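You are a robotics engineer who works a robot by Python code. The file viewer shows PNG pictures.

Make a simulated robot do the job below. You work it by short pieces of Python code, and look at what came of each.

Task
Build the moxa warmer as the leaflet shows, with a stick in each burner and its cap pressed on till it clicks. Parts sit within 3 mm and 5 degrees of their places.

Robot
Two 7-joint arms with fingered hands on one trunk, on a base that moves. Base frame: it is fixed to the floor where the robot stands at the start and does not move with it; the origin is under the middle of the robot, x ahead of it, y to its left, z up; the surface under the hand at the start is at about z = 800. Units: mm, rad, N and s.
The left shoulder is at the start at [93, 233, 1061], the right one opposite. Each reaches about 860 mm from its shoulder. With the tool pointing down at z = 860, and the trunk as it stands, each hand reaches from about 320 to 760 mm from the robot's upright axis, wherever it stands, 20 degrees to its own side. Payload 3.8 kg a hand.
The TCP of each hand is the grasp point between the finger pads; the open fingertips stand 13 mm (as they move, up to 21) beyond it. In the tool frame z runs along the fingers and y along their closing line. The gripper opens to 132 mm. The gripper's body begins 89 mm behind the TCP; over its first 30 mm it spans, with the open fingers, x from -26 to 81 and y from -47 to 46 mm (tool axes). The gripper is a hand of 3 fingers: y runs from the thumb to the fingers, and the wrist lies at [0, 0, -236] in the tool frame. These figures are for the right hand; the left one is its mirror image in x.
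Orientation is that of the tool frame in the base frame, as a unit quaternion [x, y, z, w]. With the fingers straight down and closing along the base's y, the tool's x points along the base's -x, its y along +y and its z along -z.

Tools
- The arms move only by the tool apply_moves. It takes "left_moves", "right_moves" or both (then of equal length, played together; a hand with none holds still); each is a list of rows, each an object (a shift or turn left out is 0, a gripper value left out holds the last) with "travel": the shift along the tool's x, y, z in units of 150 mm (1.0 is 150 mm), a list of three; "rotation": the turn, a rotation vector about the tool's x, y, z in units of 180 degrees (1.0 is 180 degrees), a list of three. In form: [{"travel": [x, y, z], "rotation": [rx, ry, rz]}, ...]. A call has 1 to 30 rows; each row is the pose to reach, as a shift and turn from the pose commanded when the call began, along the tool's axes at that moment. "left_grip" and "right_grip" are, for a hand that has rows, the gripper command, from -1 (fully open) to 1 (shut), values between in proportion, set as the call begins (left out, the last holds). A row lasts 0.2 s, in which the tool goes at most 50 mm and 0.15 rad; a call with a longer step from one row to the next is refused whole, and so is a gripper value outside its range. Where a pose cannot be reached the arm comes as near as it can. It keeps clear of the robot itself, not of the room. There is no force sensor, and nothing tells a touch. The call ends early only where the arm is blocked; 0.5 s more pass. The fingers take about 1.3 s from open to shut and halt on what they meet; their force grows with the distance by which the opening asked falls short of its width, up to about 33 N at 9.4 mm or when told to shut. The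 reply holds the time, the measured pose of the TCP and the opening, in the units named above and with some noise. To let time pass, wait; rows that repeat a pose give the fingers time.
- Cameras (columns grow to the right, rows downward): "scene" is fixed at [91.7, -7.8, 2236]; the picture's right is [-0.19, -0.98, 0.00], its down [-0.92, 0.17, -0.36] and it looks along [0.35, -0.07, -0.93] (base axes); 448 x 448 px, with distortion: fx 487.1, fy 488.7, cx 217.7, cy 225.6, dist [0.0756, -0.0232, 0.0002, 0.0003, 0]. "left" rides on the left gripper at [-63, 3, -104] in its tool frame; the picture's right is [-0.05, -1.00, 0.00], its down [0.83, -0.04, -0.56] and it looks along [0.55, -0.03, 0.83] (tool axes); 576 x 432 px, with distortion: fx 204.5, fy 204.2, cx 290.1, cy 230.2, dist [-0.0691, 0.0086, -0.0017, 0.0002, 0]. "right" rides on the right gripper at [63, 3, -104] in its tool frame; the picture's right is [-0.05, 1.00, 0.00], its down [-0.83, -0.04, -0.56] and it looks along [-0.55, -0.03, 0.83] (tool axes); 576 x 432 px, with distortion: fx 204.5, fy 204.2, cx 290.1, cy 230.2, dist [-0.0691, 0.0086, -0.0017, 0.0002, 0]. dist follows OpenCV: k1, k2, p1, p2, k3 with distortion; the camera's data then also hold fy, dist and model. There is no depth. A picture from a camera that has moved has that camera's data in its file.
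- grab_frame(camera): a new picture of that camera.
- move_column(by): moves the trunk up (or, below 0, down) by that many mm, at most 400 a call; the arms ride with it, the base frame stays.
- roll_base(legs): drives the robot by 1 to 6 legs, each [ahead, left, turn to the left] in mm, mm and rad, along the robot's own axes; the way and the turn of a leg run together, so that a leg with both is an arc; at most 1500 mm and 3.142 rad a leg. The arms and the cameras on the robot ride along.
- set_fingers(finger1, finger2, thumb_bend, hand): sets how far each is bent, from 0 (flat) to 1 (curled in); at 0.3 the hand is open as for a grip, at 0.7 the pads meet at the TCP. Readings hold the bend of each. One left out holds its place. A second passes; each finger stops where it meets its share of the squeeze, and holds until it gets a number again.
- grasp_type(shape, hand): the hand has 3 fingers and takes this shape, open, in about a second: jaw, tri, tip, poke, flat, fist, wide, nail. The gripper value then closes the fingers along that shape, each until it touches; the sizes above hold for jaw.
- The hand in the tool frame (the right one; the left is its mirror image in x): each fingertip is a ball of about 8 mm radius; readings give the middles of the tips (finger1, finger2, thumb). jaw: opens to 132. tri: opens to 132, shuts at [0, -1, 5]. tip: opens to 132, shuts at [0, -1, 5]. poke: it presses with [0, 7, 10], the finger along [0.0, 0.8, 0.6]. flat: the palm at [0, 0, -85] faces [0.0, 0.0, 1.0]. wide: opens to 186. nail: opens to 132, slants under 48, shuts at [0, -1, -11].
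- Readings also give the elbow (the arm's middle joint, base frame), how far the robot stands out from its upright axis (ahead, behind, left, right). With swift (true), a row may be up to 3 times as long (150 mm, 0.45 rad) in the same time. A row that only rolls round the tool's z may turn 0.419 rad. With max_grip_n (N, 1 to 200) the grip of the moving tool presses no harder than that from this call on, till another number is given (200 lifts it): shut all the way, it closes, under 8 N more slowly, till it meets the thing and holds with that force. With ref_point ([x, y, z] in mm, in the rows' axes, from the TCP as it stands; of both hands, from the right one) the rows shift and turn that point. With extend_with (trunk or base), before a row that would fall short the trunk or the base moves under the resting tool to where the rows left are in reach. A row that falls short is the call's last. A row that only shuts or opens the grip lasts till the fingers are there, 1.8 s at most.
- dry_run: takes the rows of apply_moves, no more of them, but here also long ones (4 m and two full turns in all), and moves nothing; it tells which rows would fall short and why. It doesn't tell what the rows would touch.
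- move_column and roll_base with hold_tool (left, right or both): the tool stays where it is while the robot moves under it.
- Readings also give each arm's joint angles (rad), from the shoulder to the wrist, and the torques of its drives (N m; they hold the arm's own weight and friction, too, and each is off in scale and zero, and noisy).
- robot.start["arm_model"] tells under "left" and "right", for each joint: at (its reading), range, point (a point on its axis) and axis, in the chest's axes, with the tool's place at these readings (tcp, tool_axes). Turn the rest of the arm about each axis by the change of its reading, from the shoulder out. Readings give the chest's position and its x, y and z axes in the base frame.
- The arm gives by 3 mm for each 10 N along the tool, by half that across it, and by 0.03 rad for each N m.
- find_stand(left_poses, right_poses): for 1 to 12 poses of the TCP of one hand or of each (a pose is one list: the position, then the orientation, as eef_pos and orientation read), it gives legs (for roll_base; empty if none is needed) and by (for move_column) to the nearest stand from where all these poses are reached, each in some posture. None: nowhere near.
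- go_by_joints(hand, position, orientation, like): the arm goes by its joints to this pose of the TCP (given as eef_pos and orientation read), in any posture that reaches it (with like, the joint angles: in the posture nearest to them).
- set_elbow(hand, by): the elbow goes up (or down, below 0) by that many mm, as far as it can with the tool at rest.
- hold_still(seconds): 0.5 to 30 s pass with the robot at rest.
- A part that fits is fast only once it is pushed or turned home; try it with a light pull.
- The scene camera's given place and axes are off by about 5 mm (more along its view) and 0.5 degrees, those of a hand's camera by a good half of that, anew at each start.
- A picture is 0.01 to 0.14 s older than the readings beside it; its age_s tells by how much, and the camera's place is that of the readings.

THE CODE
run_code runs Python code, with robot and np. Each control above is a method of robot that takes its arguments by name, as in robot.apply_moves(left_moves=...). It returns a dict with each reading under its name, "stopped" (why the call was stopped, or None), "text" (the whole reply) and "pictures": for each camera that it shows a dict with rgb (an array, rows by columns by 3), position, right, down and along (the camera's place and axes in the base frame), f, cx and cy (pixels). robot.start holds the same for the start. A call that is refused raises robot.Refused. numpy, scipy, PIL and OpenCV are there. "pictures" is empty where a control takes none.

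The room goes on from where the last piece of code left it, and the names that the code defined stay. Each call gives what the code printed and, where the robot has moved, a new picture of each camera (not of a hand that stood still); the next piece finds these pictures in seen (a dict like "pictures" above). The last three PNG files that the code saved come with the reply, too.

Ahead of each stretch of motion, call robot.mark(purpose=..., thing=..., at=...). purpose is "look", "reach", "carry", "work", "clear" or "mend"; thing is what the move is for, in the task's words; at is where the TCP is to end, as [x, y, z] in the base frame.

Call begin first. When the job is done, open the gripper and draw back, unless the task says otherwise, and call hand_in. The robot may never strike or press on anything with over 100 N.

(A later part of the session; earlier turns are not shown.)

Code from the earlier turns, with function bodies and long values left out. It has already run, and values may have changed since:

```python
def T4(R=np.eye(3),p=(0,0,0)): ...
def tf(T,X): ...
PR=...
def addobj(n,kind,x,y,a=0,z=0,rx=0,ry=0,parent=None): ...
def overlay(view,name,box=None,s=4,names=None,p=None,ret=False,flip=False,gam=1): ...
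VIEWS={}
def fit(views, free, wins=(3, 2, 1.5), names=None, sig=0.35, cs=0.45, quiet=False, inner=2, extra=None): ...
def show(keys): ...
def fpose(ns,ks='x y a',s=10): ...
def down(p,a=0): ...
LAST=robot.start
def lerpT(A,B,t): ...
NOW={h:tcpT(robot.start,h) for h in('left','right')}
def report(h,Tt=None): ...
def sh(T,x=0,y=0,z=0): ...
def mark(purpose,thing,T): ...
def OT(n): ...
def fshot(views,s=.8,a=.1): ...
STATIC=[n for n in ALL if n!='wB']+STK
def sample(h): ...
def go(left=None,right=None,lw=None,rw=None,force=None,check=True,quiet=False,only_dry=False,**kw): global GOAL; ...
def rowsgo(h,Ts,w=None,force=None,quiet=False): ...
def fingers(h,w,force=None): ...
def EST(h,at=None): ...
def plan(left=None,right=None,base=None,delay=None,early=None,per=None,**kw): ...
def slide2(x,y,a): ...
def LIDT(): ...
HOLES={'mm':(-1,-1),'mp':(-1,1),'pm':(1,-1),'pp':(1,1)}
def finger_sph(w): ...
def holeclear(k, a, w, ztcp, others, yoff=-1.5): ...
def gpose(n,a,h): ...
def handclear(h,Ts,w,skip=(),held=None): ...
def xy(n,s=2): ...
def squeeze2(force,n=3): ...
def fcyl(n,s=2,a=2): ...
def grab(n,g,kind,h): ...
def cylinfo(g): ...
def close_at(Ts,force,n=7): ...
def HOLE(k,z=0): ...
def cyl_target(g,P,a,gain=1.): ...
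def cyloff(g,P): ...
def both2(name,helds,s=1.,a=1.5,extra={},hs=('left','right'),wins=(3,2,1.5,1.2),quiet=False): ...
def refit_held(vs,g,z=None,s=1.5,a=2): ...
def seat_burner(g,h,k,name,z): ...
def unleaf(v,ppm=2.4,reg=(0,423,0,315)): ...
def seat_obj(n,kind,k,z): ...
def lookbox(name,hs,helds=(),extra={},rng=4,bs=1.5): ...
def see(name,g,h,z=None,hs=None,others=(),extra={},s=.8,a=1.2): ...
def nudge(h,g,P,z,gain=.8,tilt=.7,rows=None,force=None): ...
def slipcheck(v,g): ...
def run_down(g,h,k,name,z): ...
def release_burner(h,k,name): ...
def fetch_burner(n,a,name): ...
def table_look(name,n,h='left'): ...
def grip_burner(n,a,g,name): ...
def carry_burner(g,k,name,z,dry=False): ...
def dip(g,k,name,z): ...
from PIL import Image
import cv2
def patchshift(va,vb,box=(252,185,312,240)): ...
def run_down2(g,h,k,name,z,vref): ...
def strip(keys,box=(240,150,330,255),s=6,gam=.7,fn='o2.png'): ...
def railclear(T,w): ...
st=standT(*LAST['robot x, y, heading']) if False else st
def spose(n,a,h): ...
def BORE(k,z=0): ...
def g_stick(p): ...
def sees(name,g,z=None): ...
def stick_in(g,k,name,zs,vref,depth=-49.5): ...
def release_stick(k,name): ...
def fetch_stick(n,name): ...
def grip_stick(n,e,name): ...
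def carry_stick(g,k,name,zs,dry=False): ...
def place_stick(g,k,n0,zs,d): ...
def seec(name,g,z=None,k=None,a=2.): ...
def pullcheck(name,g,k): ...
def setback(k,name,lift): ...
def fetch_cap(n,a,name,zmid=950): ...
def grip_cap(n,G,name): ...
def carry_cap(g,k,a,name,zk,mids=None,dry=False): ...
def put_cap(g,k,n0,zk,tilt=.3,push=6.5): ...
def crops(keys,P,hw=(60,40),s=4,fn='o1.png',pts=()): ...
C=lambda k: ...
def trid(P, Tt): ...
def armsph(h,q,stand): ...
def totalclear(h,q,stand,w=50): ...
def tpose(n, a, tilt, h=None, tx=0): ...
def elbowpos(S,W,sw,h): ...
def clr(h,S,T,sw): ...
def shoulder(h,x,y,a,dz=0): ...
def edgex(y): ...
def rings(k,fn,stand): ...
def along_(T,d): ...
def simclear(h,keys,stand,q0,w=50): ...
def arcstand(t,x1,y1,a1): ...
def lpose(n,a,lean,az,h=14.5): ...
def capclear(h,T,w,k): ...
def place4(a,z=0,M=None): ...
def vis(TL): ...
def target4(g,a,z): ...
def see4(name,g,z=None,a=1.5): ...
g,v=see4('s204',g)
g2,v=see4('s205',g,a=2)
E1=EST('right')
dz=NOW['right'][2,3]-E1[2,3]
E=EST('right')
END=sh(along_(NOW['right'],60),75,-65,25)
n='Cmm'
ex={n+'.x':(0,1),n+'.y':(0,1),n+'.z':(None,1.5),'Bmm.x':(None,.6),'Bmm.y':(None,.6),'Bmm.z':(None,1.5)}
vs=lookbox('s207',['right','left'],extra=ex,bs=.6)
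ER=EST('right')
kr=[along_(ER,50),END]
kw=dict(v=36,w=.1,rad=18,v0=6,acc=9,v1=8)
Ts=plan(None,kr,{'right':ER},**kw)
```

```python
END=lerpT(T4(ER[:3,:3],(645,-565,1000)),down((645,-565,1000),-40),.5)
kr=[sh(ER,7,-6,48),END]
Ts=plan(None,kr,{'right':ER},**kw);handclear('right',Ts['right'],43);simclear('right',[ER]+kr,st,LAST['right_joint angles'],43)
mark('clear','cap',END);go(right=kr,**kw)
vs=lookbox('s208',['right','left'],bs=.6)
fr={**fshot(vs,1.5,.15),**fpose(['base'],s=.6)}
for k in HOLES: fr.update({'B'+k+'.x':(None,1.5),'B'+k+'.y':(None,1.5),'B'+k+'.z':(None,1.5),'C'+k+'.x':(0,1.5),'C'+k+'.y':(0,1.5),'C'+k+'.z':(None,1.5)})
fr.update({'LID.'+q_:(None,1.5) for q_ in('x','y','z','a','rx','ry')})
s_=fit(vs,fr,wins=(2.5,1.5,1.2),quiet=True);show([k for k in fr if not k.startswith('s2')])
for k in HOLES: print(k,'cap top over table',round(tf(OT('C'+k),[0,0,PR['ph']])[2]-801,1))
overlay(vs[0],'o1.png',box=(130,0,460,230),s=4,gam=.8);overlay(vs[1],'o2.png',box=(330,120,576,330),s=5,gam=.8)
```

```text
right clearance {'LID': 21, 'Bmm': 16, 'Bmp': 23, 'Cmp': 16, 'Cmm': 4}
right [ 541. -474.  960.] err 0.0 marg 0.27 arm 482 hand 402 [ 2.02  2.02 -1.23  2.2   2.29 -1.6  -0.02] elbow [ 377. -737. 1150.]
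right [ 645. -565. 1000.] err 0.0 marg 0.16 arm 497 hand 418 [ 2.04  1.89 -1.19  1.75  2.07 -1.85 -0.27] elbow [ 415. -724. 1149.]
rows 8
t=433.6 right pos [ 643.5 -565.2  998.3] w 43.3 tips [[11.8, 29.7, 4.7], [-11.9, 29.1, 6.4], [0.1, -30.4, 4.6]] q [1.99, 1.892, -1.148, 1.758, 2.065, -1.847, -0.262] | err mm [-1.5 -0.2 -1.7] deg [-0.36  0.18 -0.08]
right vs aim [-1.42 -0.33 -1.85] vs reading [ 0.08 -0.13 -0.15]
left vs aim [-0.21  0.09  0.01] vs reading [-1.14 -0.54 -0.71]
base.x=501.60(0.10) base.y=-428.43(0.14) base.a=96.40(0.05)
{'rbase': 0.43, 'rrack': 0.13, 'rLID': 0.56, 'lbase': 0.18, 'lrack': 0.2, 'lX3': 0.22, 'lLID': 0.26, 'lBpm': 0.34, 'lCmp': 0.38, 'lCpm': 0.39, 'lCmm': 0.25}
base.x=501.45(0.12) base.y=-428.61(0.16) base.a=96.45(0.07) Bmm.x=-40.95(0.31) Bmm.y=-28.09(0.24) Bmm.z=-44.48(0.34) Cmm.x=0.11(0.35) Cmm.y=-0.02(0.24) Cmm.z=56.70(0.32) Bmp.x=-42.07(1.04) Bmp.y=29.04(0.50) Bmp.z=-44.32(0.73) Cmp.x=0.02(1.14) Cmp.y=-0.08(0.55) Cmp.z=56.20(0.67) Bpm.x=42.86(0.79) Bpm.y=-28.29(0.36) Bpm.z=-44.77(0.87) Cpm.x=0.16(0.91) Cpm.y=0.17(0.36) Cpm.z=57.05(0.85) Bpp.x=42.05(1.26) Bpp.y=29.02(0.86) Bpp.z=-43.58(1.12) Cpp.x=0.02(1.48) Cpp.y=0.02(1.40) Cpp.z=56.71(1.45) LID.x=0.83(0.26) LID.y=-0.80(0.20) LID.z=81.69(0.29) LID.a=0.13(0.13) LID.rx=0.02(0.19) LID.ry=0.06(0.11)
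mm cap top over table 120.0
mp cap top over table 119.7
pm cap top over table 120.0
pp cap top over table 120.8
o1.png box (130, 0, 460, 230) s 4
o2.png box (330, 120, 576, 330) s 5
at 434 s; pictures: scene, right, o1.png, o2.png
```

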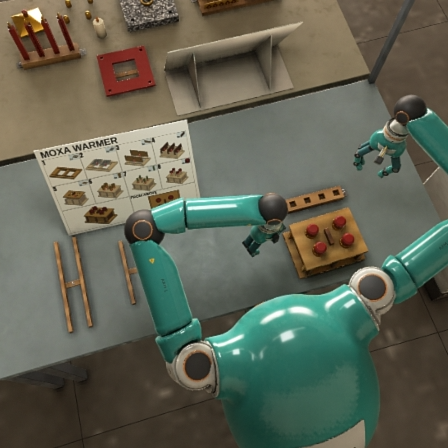

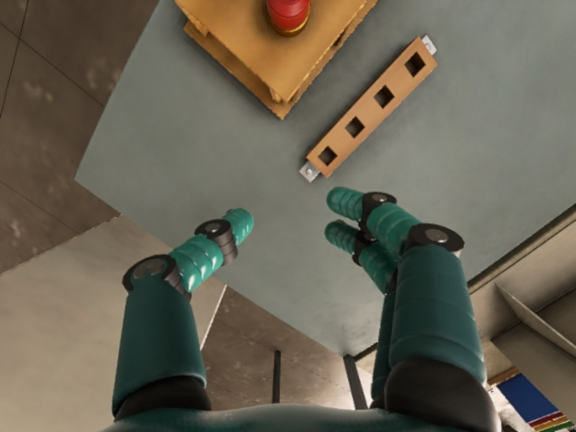

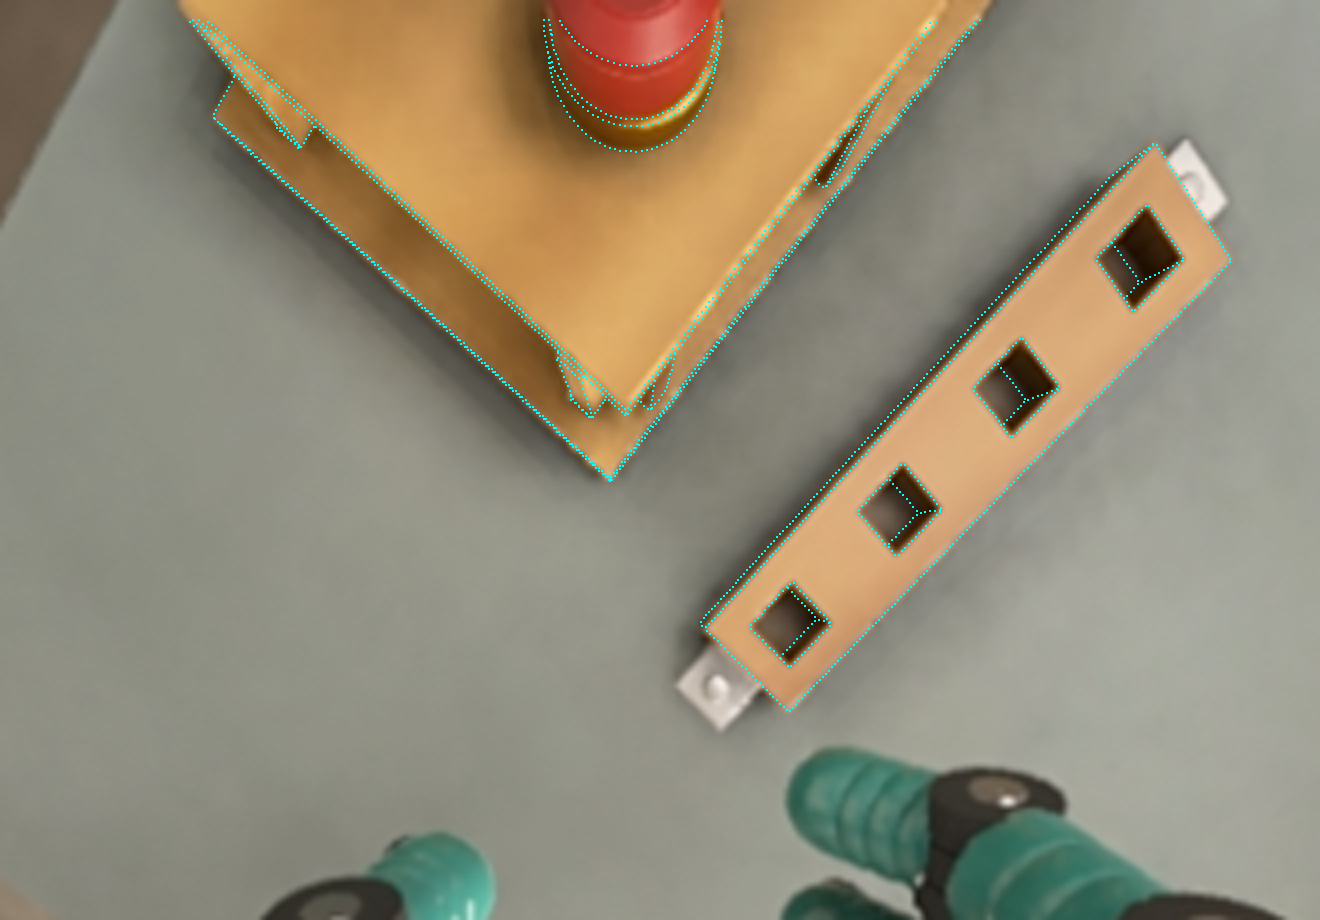

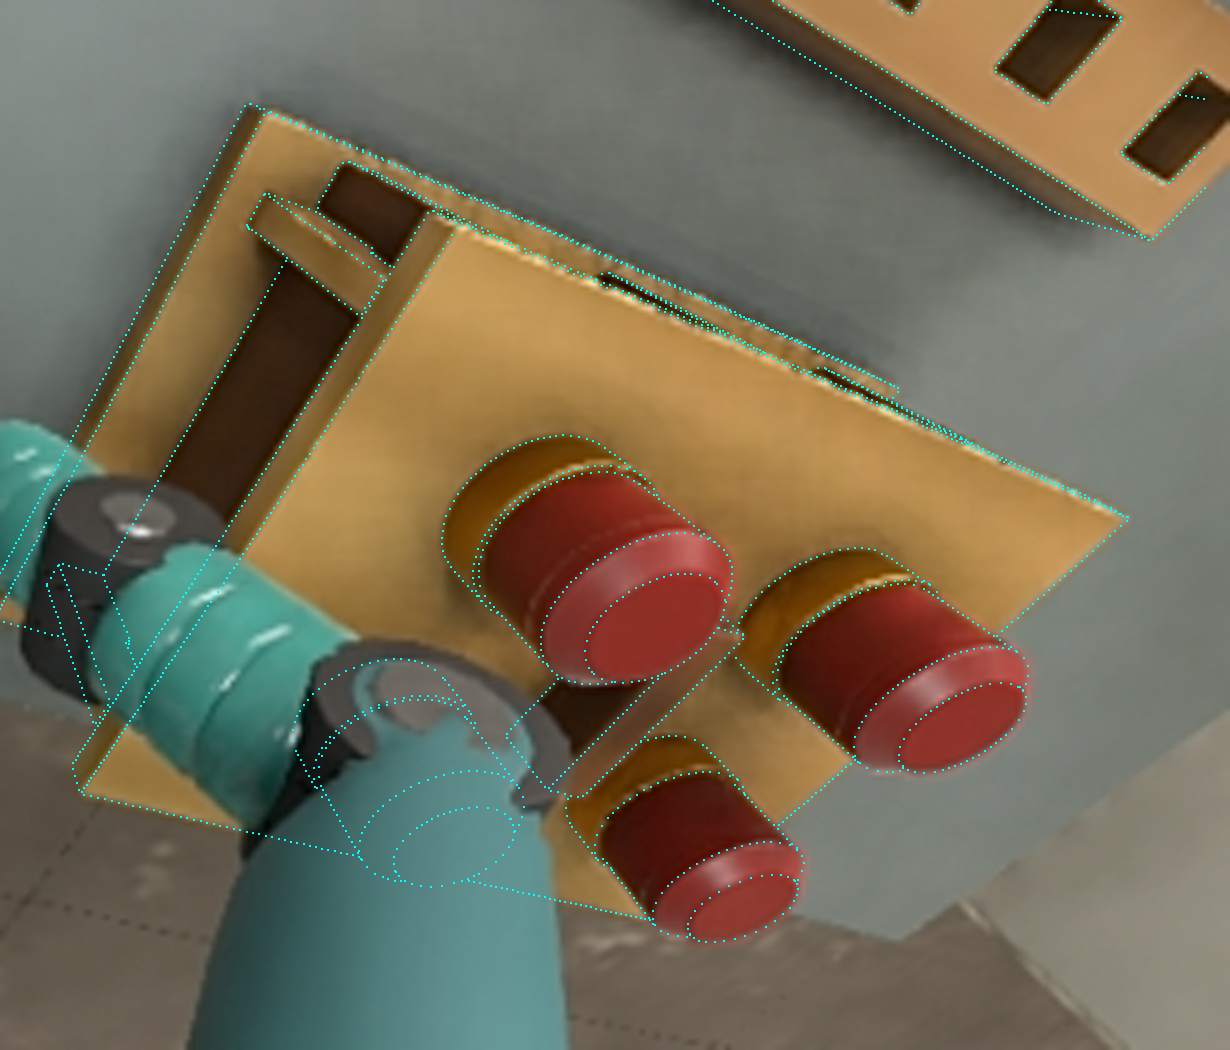

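```python
now=robot.grab_frame(camera='scene')['pictures']['scene']['rgb'];A=np.asarray(C('s0s')['rgb'],float);B=np.asarray(now,float)
W=Image.new('RGB',(1600,800))
for i,x in enumerate((A,B)): W.paste(Image.fromarray(np.clip(x,0,255).astype('uint8')).crop((0,0,400,400)).resize((800,800),Image.BICUBIC),(800*i,0))
W.save('o1.png')
for nm,(x0,y0,x1,y1) in dict(leaflet=(40,125,185,185),far_stand=(170,30,295,110),red_plate=(95,45,155,95),candles=(5,10,85,65),rail=(50,275,95,335)).items():
    m=4;r_=cv2.matchTemplate(B[y0-m:y1+m,x0-m:x1+m].astype('float32'),A[y0:y1,x0:x1].astype('float32'),cv2.TM_CCOEFF_NORMED);j,i=np.unravel_index(r_.argmax(),r_.shape);print(nm,i-m,j-m,round(float(r_.max()),2))
handclear('left',[NOW['left']],42);handclear('right',[NOW['right']],43)
for n in('M1','M2','W1','W2','X1','X2','X3','LID'): print(n,[round(float(PR.get(n+'.'+k,0)),1) for k in('x','y','z','a','rx','ry')])
```

```text
leaflet 0 0 1.0
far_stand 0 0 0.89
red_plate 0 0 1.0
candles 0 0 1.0
rail 0 0 0.04
left clearance {}
right clearance {}
M1 [39.1, 0.0, 5.6, 0.0, 0.0, 0.0]
M2 [-39.1, 0.0, 5.6, 0.0, 0.0, 0.0]
W1 [0.2, -55.0, 38.4, 0.0, -0.2, -0.1]
W2 [0.3, 55.1, 38.5, -0.0, -0.0, -0.1]
X1 [-77.9, -0.2, 41.7, 0.1, 0.1, 0.3]
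X2 [-0.0, -0.0, 42.0, 0.1, -0.0, -0.3]
X3 [77.9, -0.3, 41.8, 0.2, 0.1, -0.4]
LID [0.8, -0.8, 81.7, 0.1, 0.0, 0.1]
at 434 s; pictures: o1.png
```

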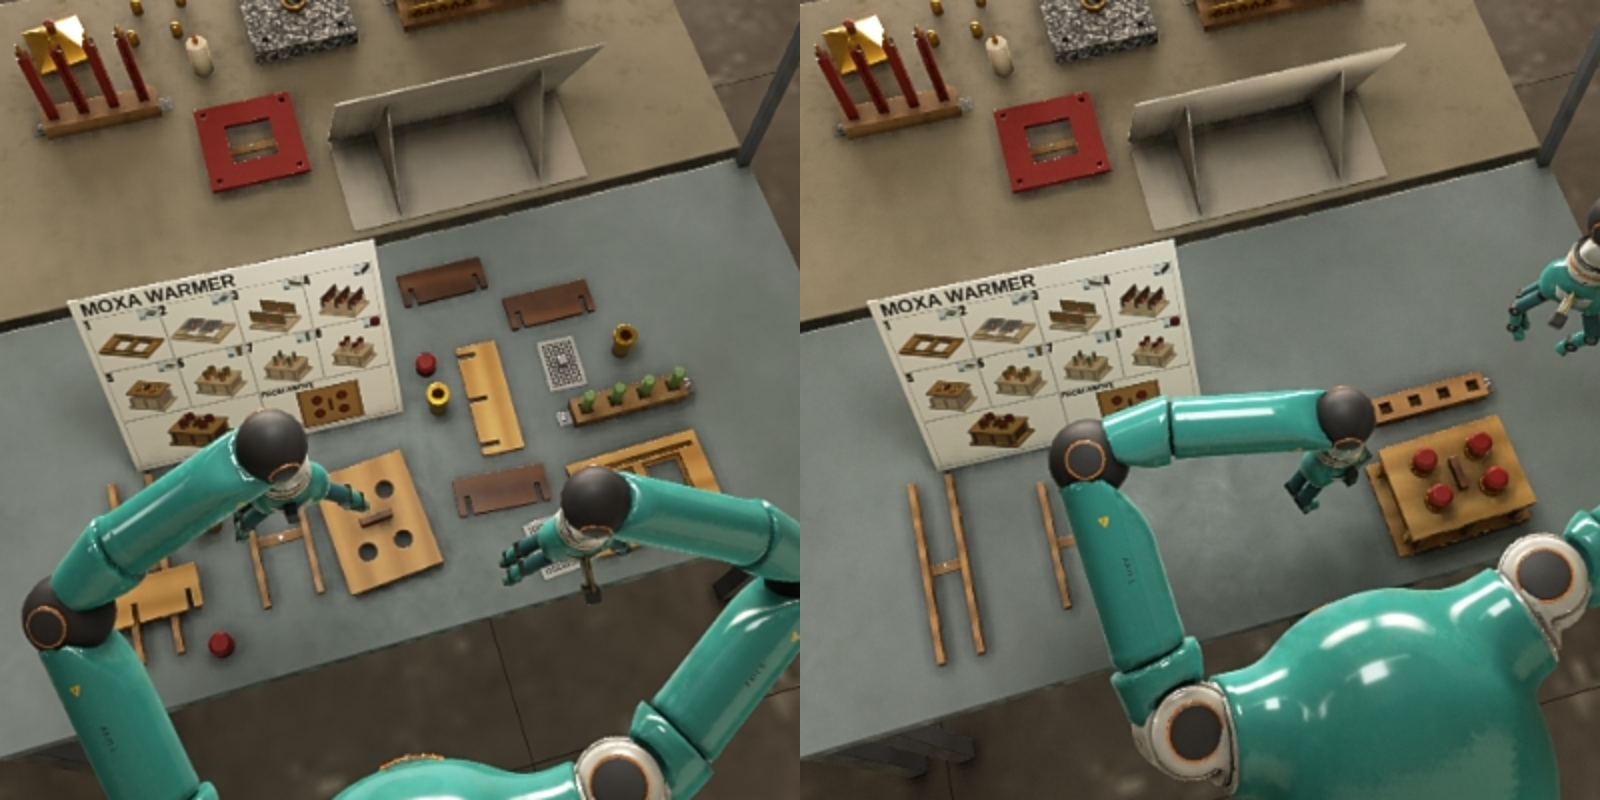

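Request:
hand_in()

```text
Handed in.
```

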